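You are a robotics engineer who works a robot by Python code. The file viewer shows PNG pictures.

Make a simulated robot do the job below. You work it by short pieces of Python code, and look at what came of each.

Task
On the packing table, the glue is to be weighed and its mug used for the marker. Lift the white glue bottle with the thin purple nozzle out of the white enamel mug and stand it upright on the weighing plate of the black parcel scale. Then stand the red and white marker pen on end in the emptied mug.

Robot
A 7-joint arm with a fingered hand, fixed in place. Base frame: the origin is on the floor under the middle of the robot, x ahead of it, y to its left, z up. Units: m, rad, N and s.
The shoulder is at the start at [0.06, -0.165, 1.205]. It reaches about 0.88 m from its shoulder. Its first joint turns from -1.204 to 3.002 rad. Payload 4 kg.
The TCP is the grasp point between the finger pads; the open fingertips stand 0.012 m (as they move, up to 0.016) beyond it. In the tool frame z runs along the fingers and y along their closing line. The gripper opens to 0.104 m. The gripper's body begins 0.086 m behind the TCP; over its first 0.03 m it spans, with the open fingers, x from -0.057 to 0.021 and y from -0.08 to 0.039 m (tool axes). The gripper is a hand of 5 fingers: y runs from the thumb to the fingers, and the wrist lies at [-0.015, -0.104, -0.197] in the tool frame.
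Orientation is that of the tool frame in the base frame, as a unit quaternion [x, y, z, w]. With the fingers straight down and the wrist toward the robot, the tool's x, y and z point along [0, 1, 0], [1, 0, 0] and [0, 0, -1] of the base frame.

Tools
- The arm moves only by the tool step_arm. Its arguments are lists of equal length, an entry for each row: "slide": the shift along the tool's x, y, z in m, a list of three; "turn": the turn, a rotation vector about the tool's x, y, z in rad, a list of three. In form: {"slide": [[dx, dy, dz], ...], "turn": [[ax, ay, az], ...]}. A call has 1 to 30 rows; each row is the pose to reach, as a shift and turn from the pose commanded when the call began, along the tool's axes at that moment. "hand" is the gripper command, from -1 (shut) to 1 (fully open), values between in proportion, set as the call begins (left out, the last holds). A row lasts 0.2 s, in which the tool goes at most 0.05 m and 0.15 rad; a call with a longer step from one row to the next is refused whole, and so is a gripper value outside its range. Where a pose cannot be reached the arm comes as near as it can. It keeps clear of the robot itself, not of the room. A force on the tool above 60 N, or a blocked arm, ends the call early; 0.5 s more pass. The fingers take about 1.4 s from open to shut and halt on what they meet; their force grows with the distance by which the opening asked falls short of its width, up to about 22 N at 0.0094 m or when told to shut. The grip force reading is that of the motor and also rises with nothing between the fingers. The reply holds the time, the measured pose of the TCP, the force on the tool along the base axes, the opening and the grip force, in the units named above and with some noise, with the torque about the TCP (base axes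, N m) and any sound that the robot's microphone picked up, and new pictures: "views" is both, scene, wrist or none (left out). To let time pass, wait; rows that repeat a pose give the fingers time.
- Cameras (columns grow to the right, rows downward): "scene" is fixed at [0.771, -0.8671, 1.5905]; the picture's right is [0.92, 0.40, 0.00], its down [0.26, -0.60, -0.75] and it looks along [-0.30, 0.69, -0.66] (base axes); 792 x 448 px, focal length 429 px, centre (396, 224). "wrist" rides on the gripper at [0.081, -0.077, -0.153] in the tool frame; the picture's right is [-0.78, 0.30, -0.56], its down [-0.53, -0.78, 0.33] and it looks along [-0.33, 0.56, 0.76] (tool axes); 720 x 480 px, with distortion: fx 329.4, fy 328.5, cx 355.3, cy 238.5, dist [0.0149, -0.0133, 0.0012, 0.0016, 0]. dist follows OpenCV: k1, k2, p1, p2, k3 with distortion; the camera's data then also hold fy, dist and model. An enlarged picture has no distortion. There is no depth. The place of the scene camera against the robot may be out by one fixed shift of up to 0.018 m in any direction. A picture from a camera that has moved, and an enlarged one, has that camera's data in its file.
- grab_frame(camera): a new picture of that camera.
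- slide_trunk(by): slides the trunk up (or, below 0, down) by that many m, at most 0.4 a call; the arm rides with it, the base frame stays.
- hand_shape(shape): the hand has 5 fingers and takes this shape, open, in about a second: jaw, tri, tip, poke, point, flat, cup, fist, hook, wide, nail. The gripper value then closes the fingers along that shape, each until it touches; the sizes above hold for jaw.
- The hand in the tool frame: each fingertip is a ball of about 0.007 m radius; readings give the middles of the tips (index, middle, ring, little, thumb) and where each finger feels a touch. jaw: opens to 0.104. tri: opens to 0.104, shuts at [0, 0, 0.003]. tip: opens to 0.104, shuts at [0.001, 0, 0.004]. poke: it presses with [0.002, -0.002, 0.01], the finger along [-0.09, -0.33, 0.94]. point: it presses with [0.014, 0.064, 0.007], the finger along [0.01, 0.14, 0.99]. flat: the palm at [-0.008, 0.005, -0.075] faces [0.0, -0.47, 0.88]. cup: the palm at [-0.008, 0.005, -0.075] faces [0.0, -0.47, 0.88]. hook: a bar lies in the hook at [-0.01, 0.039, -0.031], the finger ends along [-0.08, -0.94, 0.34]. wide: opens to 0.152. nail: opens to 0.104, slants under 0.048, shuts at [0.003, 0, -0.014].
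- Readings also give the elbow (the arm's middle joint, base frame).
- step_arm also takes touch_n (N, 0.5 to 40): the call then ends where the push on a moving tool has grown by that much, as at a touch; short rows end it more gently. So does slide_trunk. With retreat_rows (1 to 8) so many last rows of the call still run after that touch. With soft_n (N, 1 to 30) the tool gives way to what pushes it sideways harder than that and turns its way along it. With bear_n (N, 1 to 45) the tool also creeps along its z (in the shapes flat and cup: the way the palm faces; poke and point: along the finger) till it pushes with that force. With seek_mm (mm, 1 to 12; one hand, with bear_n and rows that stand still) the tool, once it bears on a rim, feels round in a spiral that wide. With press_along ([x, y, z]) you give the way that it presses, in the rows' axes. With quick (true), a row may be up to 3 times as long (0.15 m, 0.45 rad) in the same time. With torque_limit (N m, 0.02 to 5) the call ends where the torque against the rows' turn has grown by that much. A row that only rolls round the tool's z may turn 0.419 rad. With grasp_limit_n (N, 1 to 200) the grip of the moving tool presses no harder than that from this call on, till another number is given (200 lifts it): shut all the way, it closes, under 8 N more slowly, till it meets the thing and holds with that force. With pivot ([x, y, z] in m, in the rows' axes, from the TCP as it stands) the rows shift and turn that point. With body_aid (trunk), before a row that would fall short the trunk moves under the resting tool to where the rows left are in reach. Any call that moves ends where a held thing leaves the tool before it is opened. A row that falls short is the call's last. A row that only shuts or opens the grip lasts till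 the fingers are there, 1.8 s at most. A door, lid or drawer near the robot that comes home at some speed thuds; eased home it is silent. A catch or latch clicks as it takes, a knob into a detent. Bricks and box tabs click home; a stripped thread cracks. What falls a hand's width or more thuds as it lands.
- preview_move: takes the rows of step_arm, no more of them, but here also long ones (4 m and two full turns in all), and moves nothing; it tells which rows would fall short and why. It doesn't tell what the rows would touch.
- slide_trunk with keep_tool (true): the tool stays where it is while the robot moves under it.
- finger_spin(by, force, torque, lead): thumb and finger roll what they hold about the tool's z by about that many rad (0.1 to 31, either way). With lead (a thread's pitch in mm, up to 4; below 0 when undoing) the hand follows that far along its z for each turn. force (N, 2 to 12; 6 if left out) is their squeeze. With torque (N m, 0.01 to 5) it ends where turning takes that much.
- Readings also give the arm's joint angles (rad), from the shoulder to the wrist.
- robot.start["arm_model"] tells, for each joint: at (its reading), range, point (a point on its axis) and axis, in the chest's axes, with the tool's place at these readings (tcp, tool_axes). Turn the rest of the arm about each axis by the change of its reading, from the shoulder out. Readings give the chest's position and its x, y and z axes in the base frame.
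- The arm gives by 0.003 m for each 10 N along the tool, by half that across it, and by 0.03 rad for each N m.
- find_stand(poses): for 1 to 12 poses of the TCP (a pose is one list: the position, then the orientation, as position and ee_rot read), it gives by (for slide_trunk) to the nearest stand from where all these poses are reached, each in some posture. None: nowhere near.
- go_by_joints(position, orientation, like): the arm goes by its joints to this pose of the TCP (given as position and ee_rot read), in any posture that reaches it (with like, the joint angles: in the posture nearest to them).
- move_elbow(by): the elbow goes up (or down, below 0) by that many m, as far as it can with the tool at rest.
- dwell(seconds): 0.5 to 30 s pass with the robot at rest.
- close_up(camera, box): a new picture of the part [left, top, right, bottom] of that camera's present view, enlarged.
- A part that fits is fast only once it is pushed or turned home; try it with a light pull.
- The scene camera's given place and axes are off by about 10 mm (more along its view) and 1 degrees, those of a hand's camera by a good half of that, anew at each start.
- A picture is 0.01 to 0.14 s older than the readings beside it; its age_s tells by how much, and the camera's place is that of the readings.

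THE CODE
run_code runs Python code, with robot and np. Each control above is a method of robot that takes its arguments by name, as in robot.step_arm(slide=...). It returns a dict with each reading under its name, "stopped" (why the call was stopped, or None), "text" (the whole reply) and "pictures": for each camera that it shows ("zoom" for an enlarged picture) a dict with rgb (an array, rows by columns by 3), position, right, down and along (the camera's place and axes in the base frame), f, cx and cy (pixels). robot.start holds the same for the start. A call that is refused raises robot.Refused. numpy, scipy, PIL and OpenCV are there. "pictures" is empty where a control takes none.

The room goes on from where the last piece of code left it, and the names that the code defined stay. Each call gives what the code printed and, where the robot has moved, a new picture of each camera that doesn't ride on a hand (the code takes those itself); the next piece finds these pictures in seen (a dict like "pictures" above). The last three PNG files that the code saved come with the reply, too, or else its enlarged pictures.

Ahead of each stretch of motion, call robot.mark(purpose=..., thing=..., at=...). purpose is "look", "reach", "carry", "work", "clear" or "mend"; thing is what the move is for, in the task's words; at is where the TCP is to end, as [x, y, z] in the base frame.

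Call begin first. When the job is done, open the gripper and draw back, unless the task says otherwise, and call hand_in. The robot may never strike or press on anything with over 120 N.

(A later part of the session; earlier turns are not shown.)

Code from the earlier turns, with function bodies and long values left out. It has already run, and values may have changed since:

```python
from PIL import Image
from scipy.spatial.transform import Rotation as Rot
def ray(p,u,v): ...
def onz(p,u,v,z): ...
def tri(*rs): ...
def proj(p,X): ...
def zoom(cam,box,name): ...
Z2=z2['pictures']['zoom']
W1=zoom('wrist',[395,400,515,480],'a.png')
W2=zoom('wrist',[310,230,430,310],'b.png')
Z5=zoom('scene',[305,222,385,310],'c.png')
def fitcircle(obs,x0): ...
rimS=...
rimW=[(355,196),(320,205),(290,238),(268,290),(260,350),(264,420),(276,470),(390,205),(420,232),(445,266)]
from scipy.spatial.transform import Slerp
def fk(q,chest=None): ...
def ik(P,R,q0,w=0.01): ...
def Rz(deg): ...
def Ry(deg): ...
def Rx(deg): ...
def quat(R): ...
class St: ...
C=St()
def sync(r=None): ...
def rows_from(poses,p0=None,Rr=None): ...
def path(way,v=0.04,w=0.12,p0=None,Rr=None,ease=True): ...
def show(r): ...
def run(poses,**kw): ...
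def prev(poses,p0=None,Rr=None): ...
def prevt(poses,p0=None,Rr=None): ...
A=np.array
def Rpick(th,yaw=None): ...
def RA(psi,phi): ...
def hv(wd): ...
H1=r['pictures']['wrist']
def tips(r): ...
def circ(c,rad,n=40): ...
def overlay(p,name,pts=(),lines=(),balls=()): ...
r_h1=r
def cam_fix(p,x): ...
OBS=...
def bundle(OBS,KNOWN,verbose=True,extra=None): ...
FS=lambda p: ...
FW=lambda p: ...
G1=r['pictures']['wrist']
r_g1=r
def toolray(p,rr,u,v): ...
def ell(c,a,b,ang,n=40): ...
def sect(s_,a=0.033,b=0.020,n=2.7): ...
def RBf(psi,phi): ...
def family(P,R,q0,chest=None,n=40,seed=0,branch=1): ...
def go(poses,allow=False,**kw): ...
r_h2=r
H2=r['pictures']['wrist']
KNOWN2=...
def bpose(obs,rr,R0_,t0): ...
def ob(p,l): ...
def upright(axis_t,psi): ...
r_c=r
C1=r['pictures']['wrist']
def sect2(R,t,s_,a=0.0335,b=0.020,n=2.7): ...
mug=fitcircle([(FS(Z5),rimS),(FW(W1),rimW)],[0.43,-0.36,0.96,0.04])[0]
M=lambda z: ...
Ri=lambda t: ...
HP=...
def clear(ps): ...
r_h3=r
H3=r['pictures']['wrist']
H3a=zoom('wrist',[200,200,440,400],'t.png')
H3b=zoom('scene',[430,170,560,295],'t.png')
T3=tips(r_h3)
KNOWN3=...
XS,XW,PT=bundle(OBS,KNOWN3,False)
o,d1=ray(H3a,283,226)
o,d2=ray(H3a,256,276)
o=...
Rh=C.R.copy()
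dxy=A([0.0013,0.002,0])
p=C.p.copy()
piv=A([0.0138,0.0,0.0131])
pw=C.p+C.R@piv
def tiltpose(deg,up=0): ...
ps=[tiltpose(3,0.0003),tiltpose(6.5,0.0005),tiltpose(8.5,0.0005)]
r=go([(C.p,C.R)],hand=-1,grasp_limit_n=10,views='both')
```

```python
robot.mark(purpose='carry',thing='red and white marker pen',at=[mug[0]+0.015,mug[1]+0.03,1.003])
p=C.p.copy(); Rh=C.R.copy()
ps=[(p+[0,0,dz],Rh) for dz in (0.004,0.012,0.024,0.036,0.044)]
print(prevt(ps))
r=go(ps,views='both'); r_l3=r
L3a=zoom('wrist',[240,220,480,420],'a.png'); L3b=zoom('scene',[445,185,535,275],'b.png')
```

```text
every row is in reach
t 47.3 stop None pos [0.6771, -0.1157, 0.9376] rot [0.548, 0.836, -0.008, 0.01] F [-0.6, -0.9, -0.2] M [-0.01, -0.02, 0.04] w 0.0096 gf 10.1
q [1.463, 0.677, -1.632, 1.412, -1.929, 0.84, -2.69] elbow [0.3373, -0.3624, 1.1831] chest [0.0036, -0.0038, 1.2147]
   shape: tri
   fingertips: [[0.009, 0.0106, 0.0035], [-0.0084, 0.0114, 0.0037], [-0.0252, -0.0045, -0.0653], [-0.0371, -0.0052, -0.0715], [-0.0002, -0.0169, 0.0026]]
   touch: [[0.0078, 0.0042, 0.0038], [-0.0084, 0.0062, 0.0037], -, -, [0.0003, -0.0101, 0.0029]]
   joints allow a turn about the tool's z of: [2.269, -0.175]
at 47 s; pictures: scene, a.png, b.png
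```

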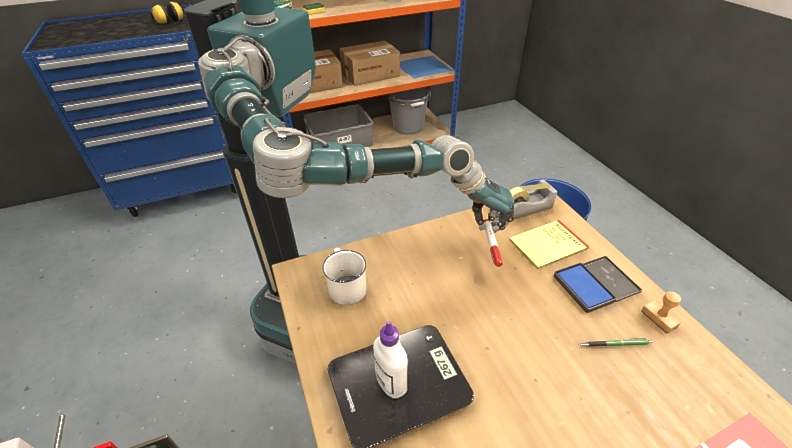

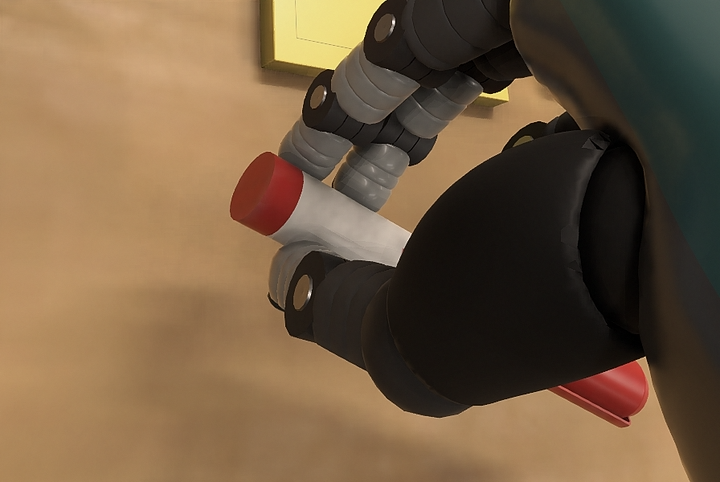

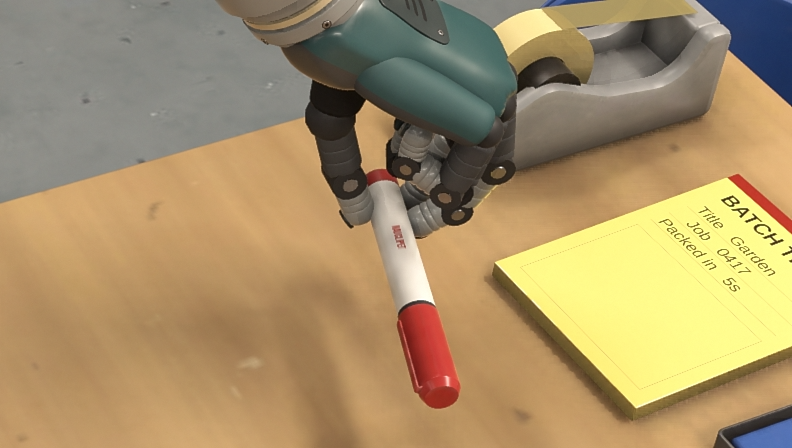

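```python
Rt=Rot.from_quat(r_l3['ee_rot']).as_matrix(); Pt=A(r_l3['position'])
ce,e=tri(ray(FS(L3b),440,395),ray(FW(L3a),634,392)); print(ce,e,Rt.T@(ce-Pt))
o,d=toolray(L3a,r_l3,253,189); tl=o+d*(0.004-o[2])/d[2]; print('tail in tool',tl)
ce_t=Rt.T@(ce-Pt); mu=(tl-ce_t); print(np.linalg.norm(mu)); mu/=np.linalg.norm(mu); print(mu)
def final(psi,lean,rim_off=0.029,zb=0.8855,mu=mu,ce_t=ce_t):
    h=A([np.cos(np.radians(psi)),np.sin(np.radians(psi)),0]); want=h*np.sin(np.radians(lean))+A([0,0,np.cos(np.radians(lean))])
    R=RA(psi,lean); v=R@mu; k=np.cross(v,want)
    R=Rot.from_rotvec(k/np.linalg.norm(k)*np.arcsin(np.linalg.norm(k))).as_matrix()@R
    bot=A([mug[0],mug[1],zb])+h*(rim_off-(0.960-zb)*np.tan(np.radians(lean)))
    return bot-R@ce_t,R
for psi in (50,65,80):
    Pf,Rf=final(psi,14)
    sl=Slerp([0,1],Rot.from_matrix([C.R,Rf])); Ri=lambda t:sl(t).as_matrix()
    hovM=Pf+[0,0,0.095]; p=C.p.copy()
    way=[(A([*(p+(hovM-p)*0.2)[:2],1.03]),Ri(0.35)),(A([*(p+(hovM-p)*0.6)[:2],1.10]),Ri(0.8)),(hovM,Rf)]
    ps=path(way,v=0.03,w=0.10); print(psi,Pf,len(ps),prevt(ps+[(Pf,Rf),(Pf-Rf[:,2]*0.05+[0,0,0.06],Rf)]))
    q=A(r_l3['joint angles'])
    for P,R in ps+[(Pf,Rf)]: q,e=ik(P,R,q)
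    print(q,e,fk(q)[2][3])
```

```text
[ 0.7237 -0.2206  0.9316] [0.0012334476820421469, 0.001233447682042124] [-0.1145  0.0009  0.0089]
tail in tool [ 0.0205 -0.0035  0.004 ]
0.1351963066188044
[ 0.9988 -0.0327 -0.0364]
50 [ 0.4617 -0.3428  0.998 ] 20 every row is in reach
[ 2.1275  2.0246 -2.4916  2.0958 -2.8087  0.031  -0.8909] 0.0003166944730735472 [-0.0488 -0.4756  1.1199]
65 [ 0.4547 -0.3374  0.998 ] 19 every row is in reach
[ 2.3571  2.0855 -2.5504  1.9327 -0.7858  0.431  -3.002 ] 0.0003556709014969489 [-0.0395 -0.4661  1.0831]
80 [ 0.4466 -0.3341  0.998 ] 18 every row is in reach
[ 2.5541  2.134  -2.5656  1.8106 -0.863   0.821  -3.002 ] 0.06879995658151702 [-0.0214 -0.458   1.0537]
at 47 s; pictures: scene
```

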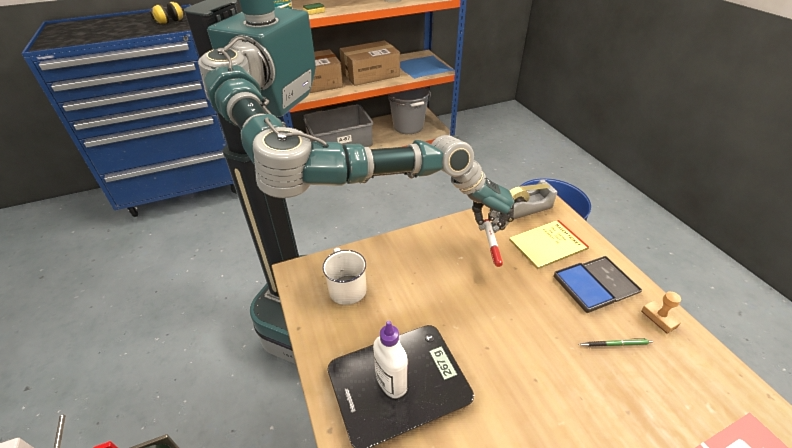

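```python
def carry(psi,lean):
    Pf,Rf=final(psi,lean)
    sl=Slerp([0,1],Rot.from_matrix([C.R,Rf])); Ri=lambda t:sl(t).as_matrix()
    hovM=Pf+[0,0,0.095]; p=C.p.copy()
    way=[(A([*(p+(hovM-p)*0.2)[:2],1.03]),Ri(0.35)),(A([*(p+(hovM-p)*0.6)[:2],1.10]),Ri(0.8)),(hovM,Rf)]
    return path(way,v=0.03,w=0.10),Pf,Rf
for psi in (25,35,45,55,65,75,90):
    out=[]
    for lean in (8,14,20):
        ps,Pf,Rf=carry(psi,lean); out.append(prevt(ps+[(Pf,Rf),(Pf-Rf[:,2]*0.05+[0,0,0.06],Rf)])[:70])
    print(psi,out)
ps,Pf,Rf=carry(50,14)
for P,R in ps[::2]+ps[-1:]:
    X=P+HP@R.T; print(np.round(P,3),'cap end',np.round(P+R@ce_t,3),'wrist',np.round(X[-1],3),'bottle %.3f'%np.hypot(X[:,0]-0.613,X[:,1]+0.53).min())
```

```text
25 ['every row is in reach', 'every row is in reach', 'every row is in reach']
35 ['every row is in reach', 'every row is in reach', 'every row is in reach']
45 ['every row is in reach', 'every row is in reach', 'every row is in reach']
55 ['every row is in reach', 'every row is in reach', 'every row is in reach']
65 ['every row is in reach', 'every row is in reach', 'every row is in reach']
75 ['every row is in reach', 'every row is in reach', 'every row is in reach']
90 ['every row is in reach', 'every row is in reach', 'every row is in reach']
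[ 0.675 -0.119  0.945] cap end [ 0.719 -0.225  0.936] wrist [ 0.581 -0.174  1.14 ] bottle 0.331
[ 0.664 -0.131  0.976] cap end [ 0.698 -0.238  0.952] wrist [ 0.56  -0.203  1.16 ] bottle 0.307
[ 0.649 -0.146  1.006] cap end [ 0.672 -0.251  0.966] wrist [ 0.533 -0.234  1.176] bottle 0.283
[ 0.633 -0.163  1.031] cap end [ 0.645 -0.263  0.976] wrist [ 0.503 -0.263  1.184] bottle 0.265
[ 0.615 -0.182  1.056] cap end [ 0.618 -0.273  0.985] wrist [ 0.471 -0.289  1.189] bottle 0.226
[ 0.594 -0.203  1.078] cap end [ 0.589 -0.282  0.994] wrist [ 0.436 -0.313  1.191] bottle 0.184
[ 0.571 -0.228  1.095] cap end [ 0.56  -0.291  1.   ] wrist [ 0.398 -0.335  1.187] bottle 0.152
[ 0.542 -0.259  1.1  ] cap end [ 0.527 -0.305  0.996] wrist [ 0.356 -0.359  1.172] bottle 0.138
[ 0.502 -0.301  1.099] cap end [ 0.485 -0.331  0.989] wrist [ 0.306 -0.392  1.155] bottle 0.152
[ 0.468 -0.337  1.094] cap end [ 0.451 -0.354  0.982] wrist [ 0.265 -0.419  1.139] bottle 0.170
[ 0.462 -0.343  1.093] cap end [ 0.445 -0.359  0.98 ] wrist [ 0.258 -0.423  1.136] bottle 0.169
at 47 s; pictures: scene
```

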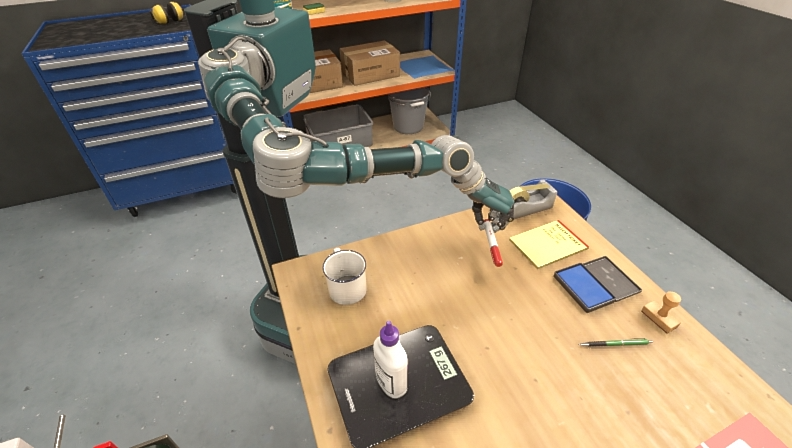

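```python
ps,Pf,Rf=carry(40,14)
robot.mark(purpose='carry',thing='red and white marker pen',at=Pf.tolist())
r=go(ps,views='both'); r_m=r; M1=r['pictures']['wrist']
Image.fromarray(M1['rgb']).save('c.png')
M1a=zoom('wrist',[260,240,560,480],'a.png'); M1b=zoom('scene',[270,170,420,310],'b.png')
print(np.degrees(Rot.from_matrix(Rot.from_quat(r['ee_rot']).as_matrix()@Rf.T).as_rotvec()),A(r['position'])-C.p)
```

```text
t 52.7 stop None pos [0.4631, -0.3451, 1.0926] rot [0.755, 0.262, 0.561, -0.215] F [-0.3, 0.5, -0.7] M [0.0, -0.05, -0.01] w 0.0101 gf 9.4
q [1.939, 2.016, -2.066, 2.334, -2.717, 0.398, -0.754] elbow [-0.0593, -0.4788, 1.1443] chest [-0.0001, -0.0047, 1.2009]
   shape: tri
   fingertips: [[0.009, 0.0106, 0.0035], [-0.0085, 0.0096, 0.0043], [-0.0248, -0.0041, -0.0654], [-0.0376, -0.005, -0.0709], [-0.0002, -0.0169, 0.0026]]
   touch: [[0.0089, 0.0044, 0.0045], [-0.0088, 0.0056, 0.0039], -, -, [-0.001, -0.0107, 0.0033]]
   joints allow a turn about the tool's z of: [6.283, -2.269]
[-0.0676  0.0031  0.0857] [-0.0024  0.0022 -0.0004]
at 53 s; pictures: scene, c.png, a.png, b.png
```

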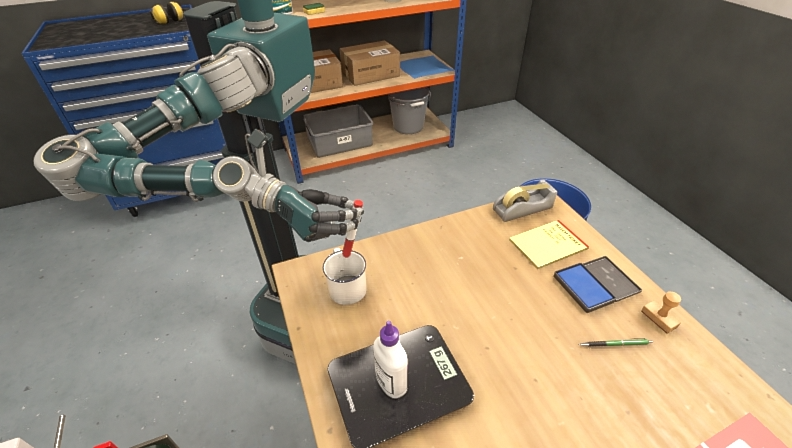

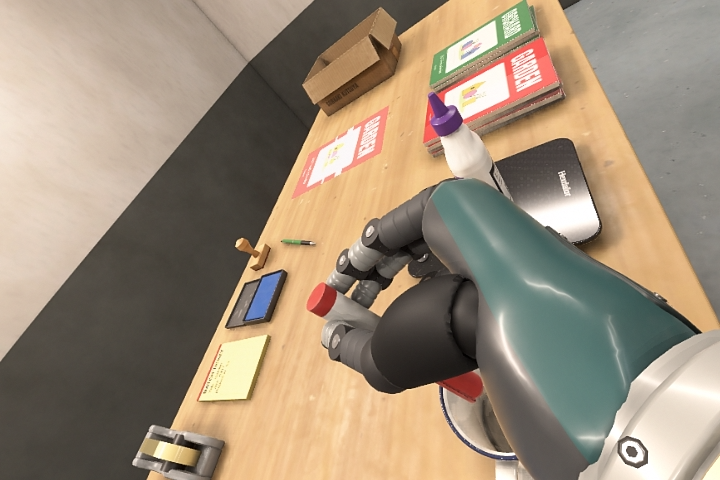

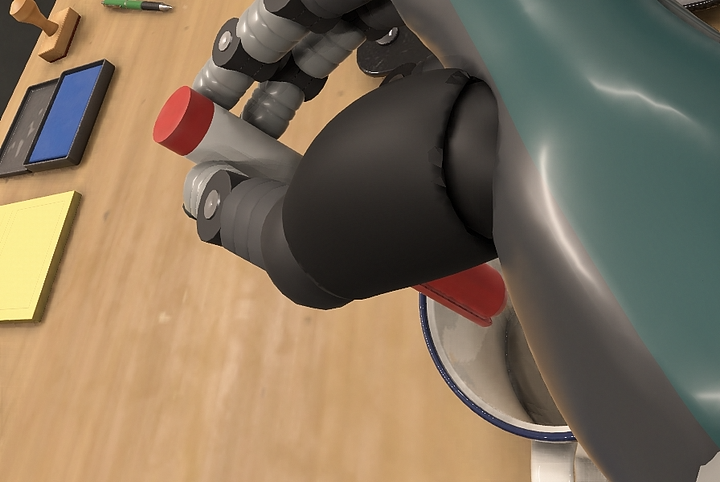

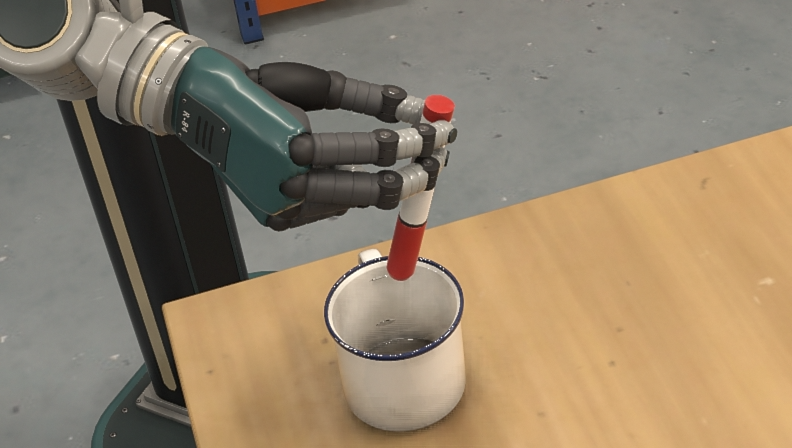

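```python
Rt=Rot.from_quat(r_m['ee_rot']).as_matrix(); Pt=A(r_m['position'])
cew,e=tri(ray(FS(M1b),401,272),ray(FW(M1a),496,298)); print('cap end',cew,e,Rt.T@(cew-Pt))
tlw,e=tri(ray(FS(M1b),439,104),ray(FW(M1a),172,115)); print('tail',tlw,e,Rt.T@(tlw-Pt))
u=(tlw-cew)/np.linalg.norm(tlw-cew); print('lean',np.degrees(np.arccos(u[2])),np.degrees(np.arctan2(u[1],u[0])),np.linalg.norm(tlw-cew))
rimM=[(423,305),(428,335),(446,375),(475,407),(515,429),(560,437)]
print('mug',fitcircle([(FS(Z5),rimS),(FW(M1a),rimM)],mug), fitcircle([(FS(Z5),rimS),(FW(W1),rimW)],mug))
def tray(p,rr,u,v):
    o,d=ray(FS(p),u,v); R=Rot.from_quat(rr['ee_rot']).as_matrix(); return R.T@(o-A(rr['position'])),R.T@d
for nm,(u_,v_) in dict(mcp=(487,135),pip=(447,197),dip=(404,168),heel=(380,85),edge=(470,120)).items():
    o,d=tray(L3b,r_l3,u_,v_)
    for x in (-0.05,-0.058):
        X=o+d*(x-o[0])/d[0]; W=Pt+Rt@X-[0,0,0.095]
        print(nm,X,'final z %.4f radial %.4f'%(W[2],np.hypot(*(W[:2]-mug[:2]))))
a=zoom('scene',[295,190,375,265],'t.png')
overlay(FS(a),'a.png',[cew,tlw],[circ(mug[:3],mug[3])],tips(r_m))
```

```text
cap end [ 0.4379 -0.3585  0.9802] [0.0022317035778121087, 0.002231703577812065] [-0.1158 -0.0022  0.0044]
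tail [ 0.4675 -0.339   1.1096] [0.0011994976950057909, 0.0011994976950058466] [ 0.0183 -0.0024  0.0023]
lean 15.311313850584389 33.38493829082852 0.134163132612338
mug (array([ 0.4383, -0.3689,  0.962 ,  0.0428]), np.float64(0.0020525813040547583)) (array([ 0.438 , -0.3673,  0.9608,  0.0433]), np.float64(0.0007979813954394968))
mcp [-0.05    0.0198 -0.0787] final z 0.9709 radial 0.0594
mcp [-0.058   0.0172 -0.0852] final z 0.9651 radial 0.0667
pip [-0.05    0.0078 -0.0451] final z 0.9619 radial 0.0249
pip [-0.058   0.0053 -0.0519] final z 0.9562 radial 0.0331
dip [-0.05   -0.0127 -0.0617] final z 0.9671 radial 0.0425
dip [-0.058  -0.015  -0.0684] final z 0.9614 radial 0.0515
heel [-0.05   -0.0281 -0.1062] final z 0.9800 radial 0.0879
heel [-0.058  -0.0302 -0.1124] final z 0.9741 radial 0.0963
edge [-0.05    0.0115 -0.0869] final z 0.9734 radial 0.0651
edge [-0.058   0.009  -0.0933] final z 0.9676 radial 0.0730
at 53 s; pictures: t.png, a.png
```

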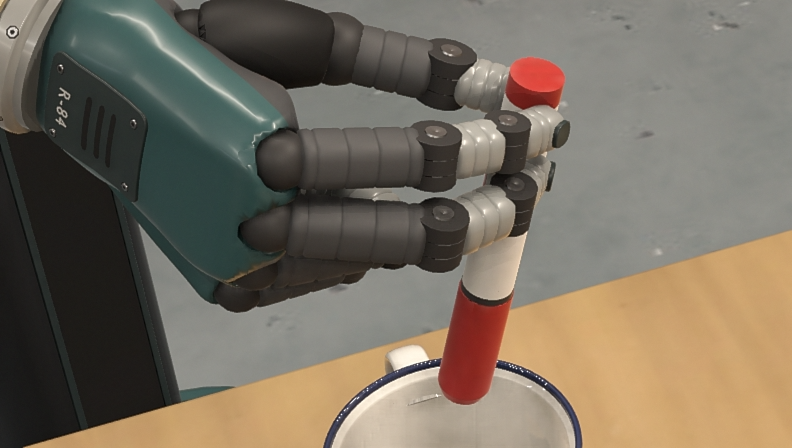

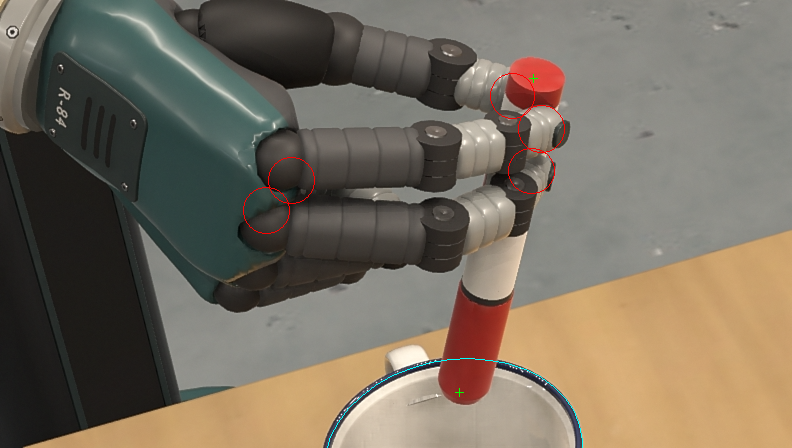

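```python
ce_t=Rt.T@(cew-Pt); hd=np.radians(36); h=A([np.cos(hd),np.sin(hd),0]); lat=A([-h[1],h[0],0])
c0=C.p+C.R@ce_t; Rh=C.R.copy()
rel=cew-A([0.438,-0.3677,0]); print(rel@h,rel@lat)
shift=h*(0.0062-rel@h)-lat*(rel@lat)*0.85
def mp(dz,f):
    R=Rot.from_rotvec(lat*np.radians(1.7)*f).as_matrix()@Rh
    return (c0+shift*f-[0,0,dz]-R@ce_t,R)
ps=[mp(dz,f) for dz,f in ((0.008,0.3),(0.024,0.7),(0.044,1),(0.062,1),(0.075,1),(0.082,1))]
ps2=[mp(0.082+0.0015*i,1) for i in range(1,11)]
print(prevt(ps+ps2))
r=go(ps)
r=go(ps2,allow=True,touch_n=1.5,views='both'); r_in=r
a=zoom('wrist',[260,240,560,480],'a.png'); b=zoom('scene',[290,215,400,310],'b.png')
Rt2=Rot.from_quat(r['ee_rot']).as_matrix(); print('cap end',A(r['position'])+Rt2@ce_t)
```

```text
0.005341478224938467 0.007448387232719103
every row is in reach
t 55.1 stop None pos [0.4742, -0.3494, 1.0093] rot [0.764, 0.263, 0.549, -0.214] F [0.5, 0.1, 0.2] M [0.02, 0.06, 0.01] w 0.0104 gf 10.3
q [2.334, 2.138, -2.545, 2.217, -2.747, 0.367, -1.004] elbow [-0.0539, -0.4581, 1.0673] chest [0.0002, -0.0046, 1.2009]
   shape: tri
   fingertips: [[0.009, 0.0106, 0.0035], [-0.0085, 0.0096, 0.0043], [-0.0248, -0.0041, -0.0654], [-0.0376, -0.005, -0.0709], [-0.0002, -0.0169, 0.0026]]
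   touch: [[0.0095, 0.0052, 0.0038], [-0.0088, 0.006, 0.0045], -, -, [-0.0005, -0.011, 0.003]]
   joints allow a turn about the tool's z of: [6.283, 0.0]
t 57.2 stop None pos [0.4722, -0.3506, 0.9978] rot [0.764, 0.263, 0.549, -0.214] F [0.3, -0.3, 0.6] M [-0.02, 0.0, 0.0] w 0.0104 gf 10.1
q [2.311, 2.129, -2.571, 2.201, -2.861, 0.332, -0.899] elbow [-0.0585, -0.4596, 1.0725] chest [0.0001, -0.0045, 1.2013]
   shape: tri
   fingertips: [[0.009, 0.0106, 0.0035], [-0.0085, 0.0096, 0.0043], [-0.0248, -0.0041, -0.0654], [-0.0376, -0.005, -0.0709], [-0.0002, -0.0169, 0.0026]]
   touch: [[0.009, 0.0047, 0.004], [-0.0094, 0.0055, 0.0039], -, -, [-0.0002, -0.0106, 0.0031]]
   out of reach, approached as far as the arm can: row 10 (row 10: joint 3, 5 at its end (1 is at the shoulder); short by 0.003 m and 0.0 rad)
   joints allow a turn about the tool's z of: [6.283, 0.0]
cap end [ 0.444  -0.3655  0.8863]
at 57 s; pictures: scene, a.png, b.png
```

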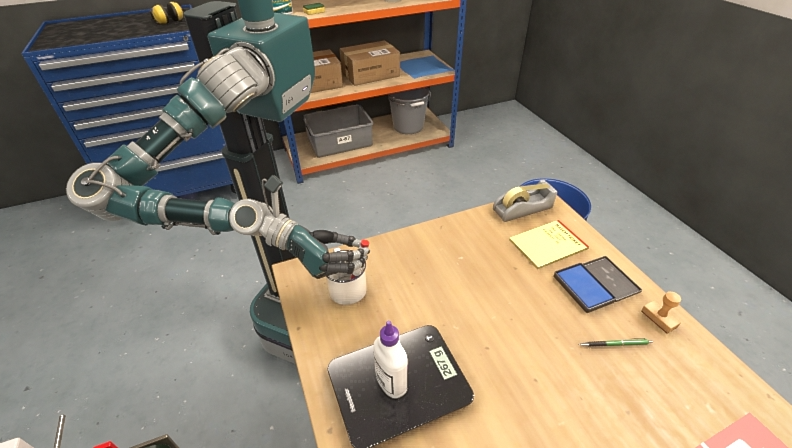

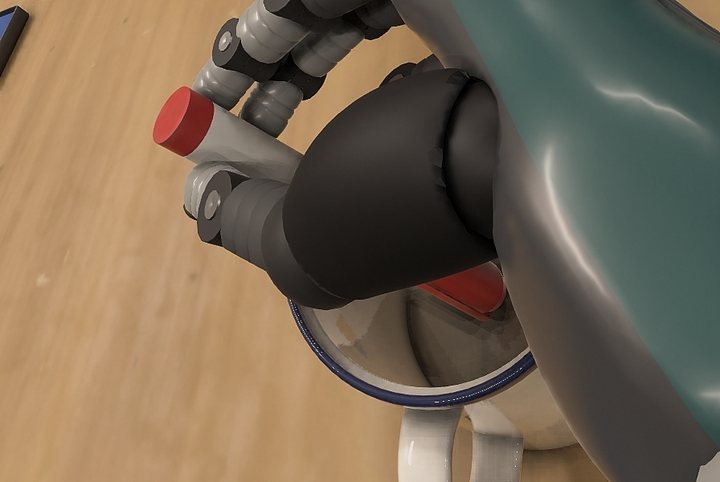

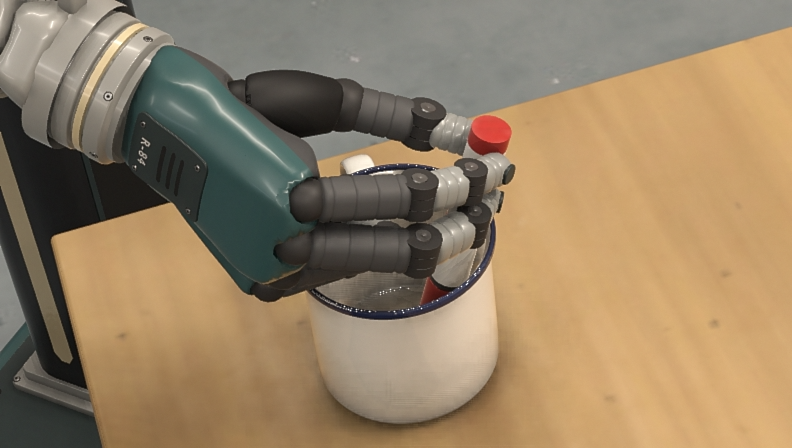

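```python
sync(r_in); p=C.p.copy(); Rh=C.R.copy()
zb=Rh[:,2].copy(); zb[2]=0; zb/=np.linalg.norm(zb)
pout=p-zb*0.06+[0,0,0.13]
ps=path([(p-zb*0.008+[0,0,0.022],Rh),(p-zb*0.03+[0,0,0.065],Rh),(pout,Rh)],v=0.025); t=prevt(ps); print(len(ps),t)
assert 'every row' in t
robot.mark(purpose='clear',thing='red and white marker pen',at=pout.tolist())
r=go([(p,Rh)],hand=hv(0.055),views='both')
a=zoom('wrist',[260,240,560,480],'a.png'); b=zoom('scene',[290,215,400,310],'b.png')
```

```text
8 every row is in reach
t 59.1 stop None pos [0.4722, -0.3506, 0.9975] rot [0.764, 0.263, 0.549, -0.214] F [-0.1, -0.1, 0.8] M [-0.01, 0.02, -0.01] w 0.0552 gf 0.1
q [2.311, 2.128, -2.571, 2.201, -2.861, 0.332, -0.899] elbow [-0.0585, -0.4596, 1.0725] chest [0.0001, -0.0046, 1.2012]
   mean force: [0.02, -0.03, 0.17]
   shape: tri
   fingertips: [[0.0093, 0.0349, 0.0042], [-0.008, 0.0348, 0.0034], [-0.0252, -0.0073, -0.0554], [-0.0374, -0.0076, -0.0624], [-0.0008, -0.035, 0.0026]]
   joints allow a turn about the tool's z of: [6.283, 0.0]
at 59 s; pictures: scene, a.png, b.png
```

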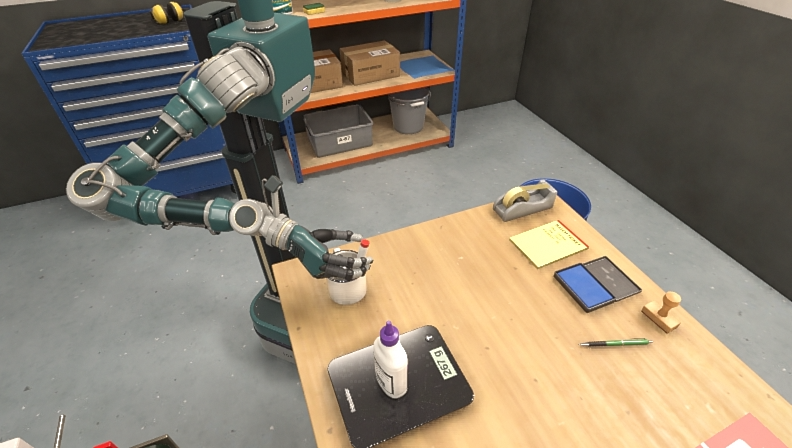

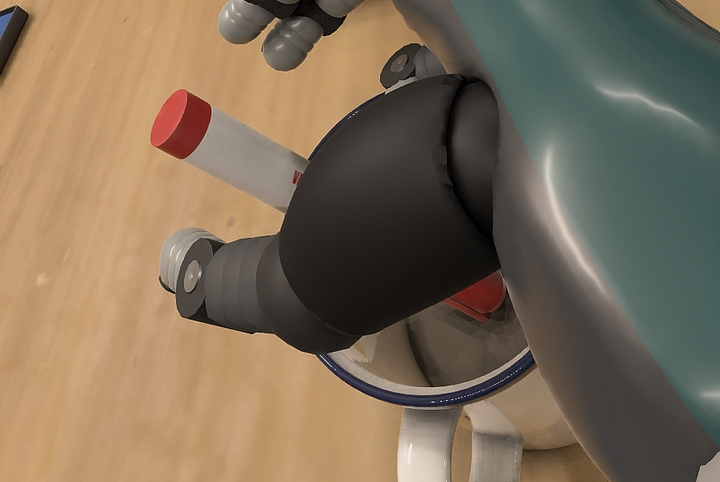

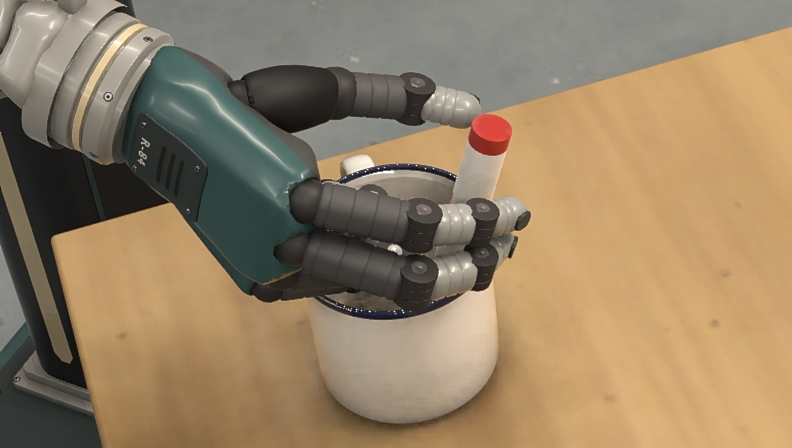

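```python
r=go(ps,hand=1,views='both')
Image.fromarray(r['pictures']['wrist']['rgb']).save('c.png')
E1=zoom('scene',[290,215,400,310],'a.png'); E2=zoom('scene',[310,305,490,448],'b.png')
```

```text
t 61.7 stop None pos [0.4274, -0.3886, 1.1284] rot [0.763, 0.264, 0.549, -0.214] F [0.0, 0.1, 0.4] M [0.0, -0.02, 0.0] w 0.0964 gf 0.1
q [1.644, 2.138, -1.674, 2.306, -2.103, 0.3, -1.241] elbow [-0.1052, -0.4619, 1.1805] chest [0.0008, -0.0042, 1.1949]
   shape: tri
   fingertips: [[0.0092, 0.0582, 0.0024], [-0.0081, 0.0597, 0.0038], [-0.0253, -0.0069, -0.0553], [-0.0359, -0.0088, -0.0612], [0.0004, -0.0606, 0.0004]]
   joints allow a turn about the tool's z of: [6.283, -2.269]
at 63 s; pictures: scene, c.png, a.png, b.png
```

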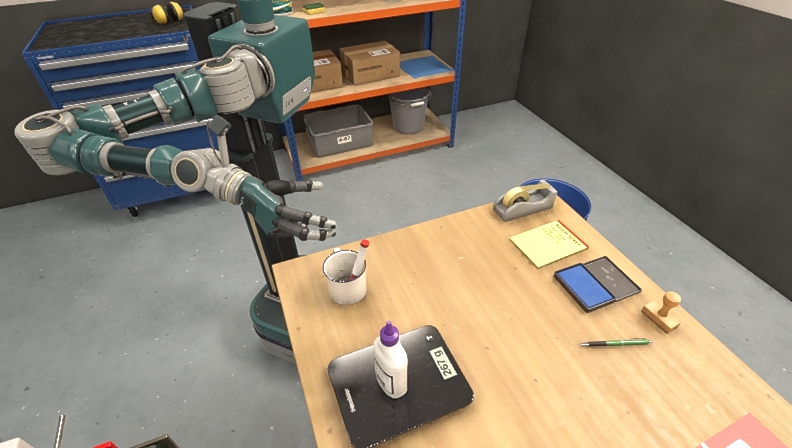

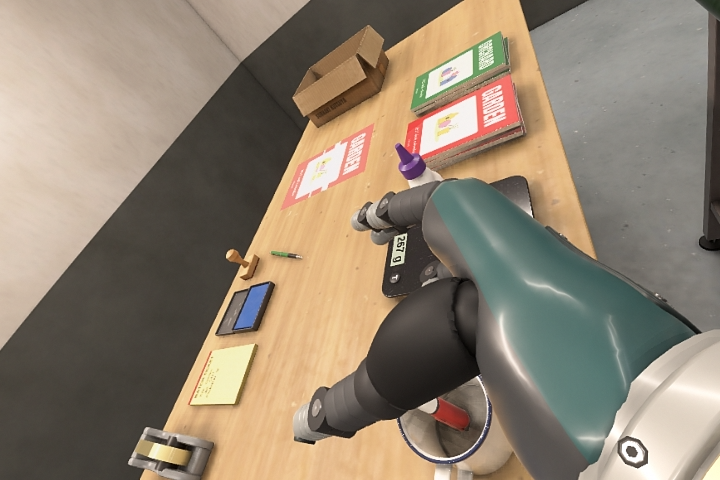

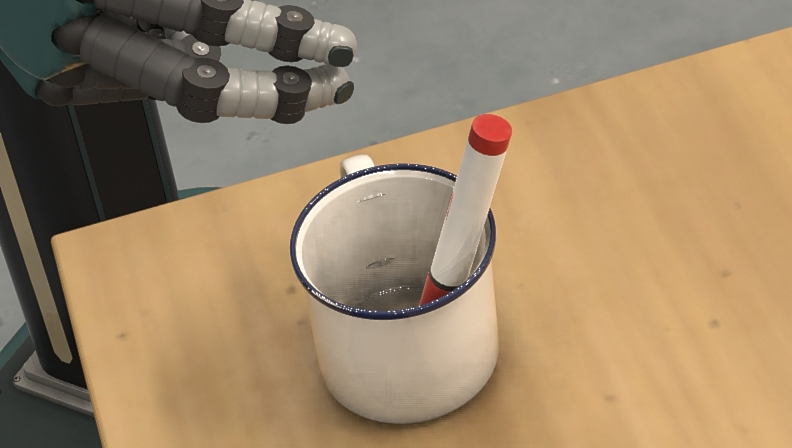

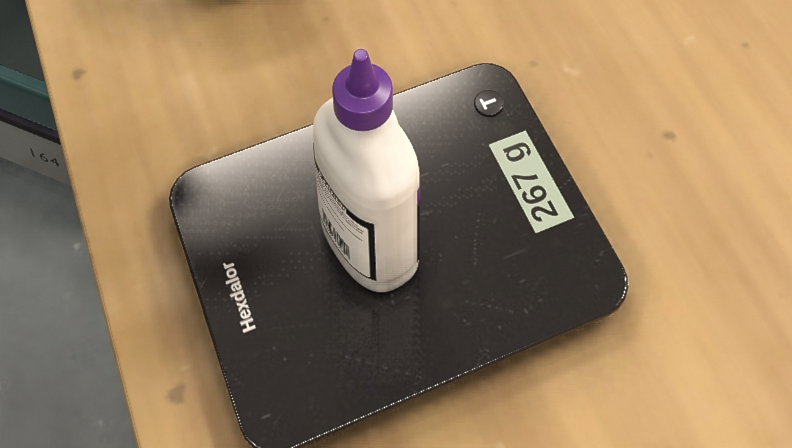

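Request:
hand_in()

```text
Handed in.
```

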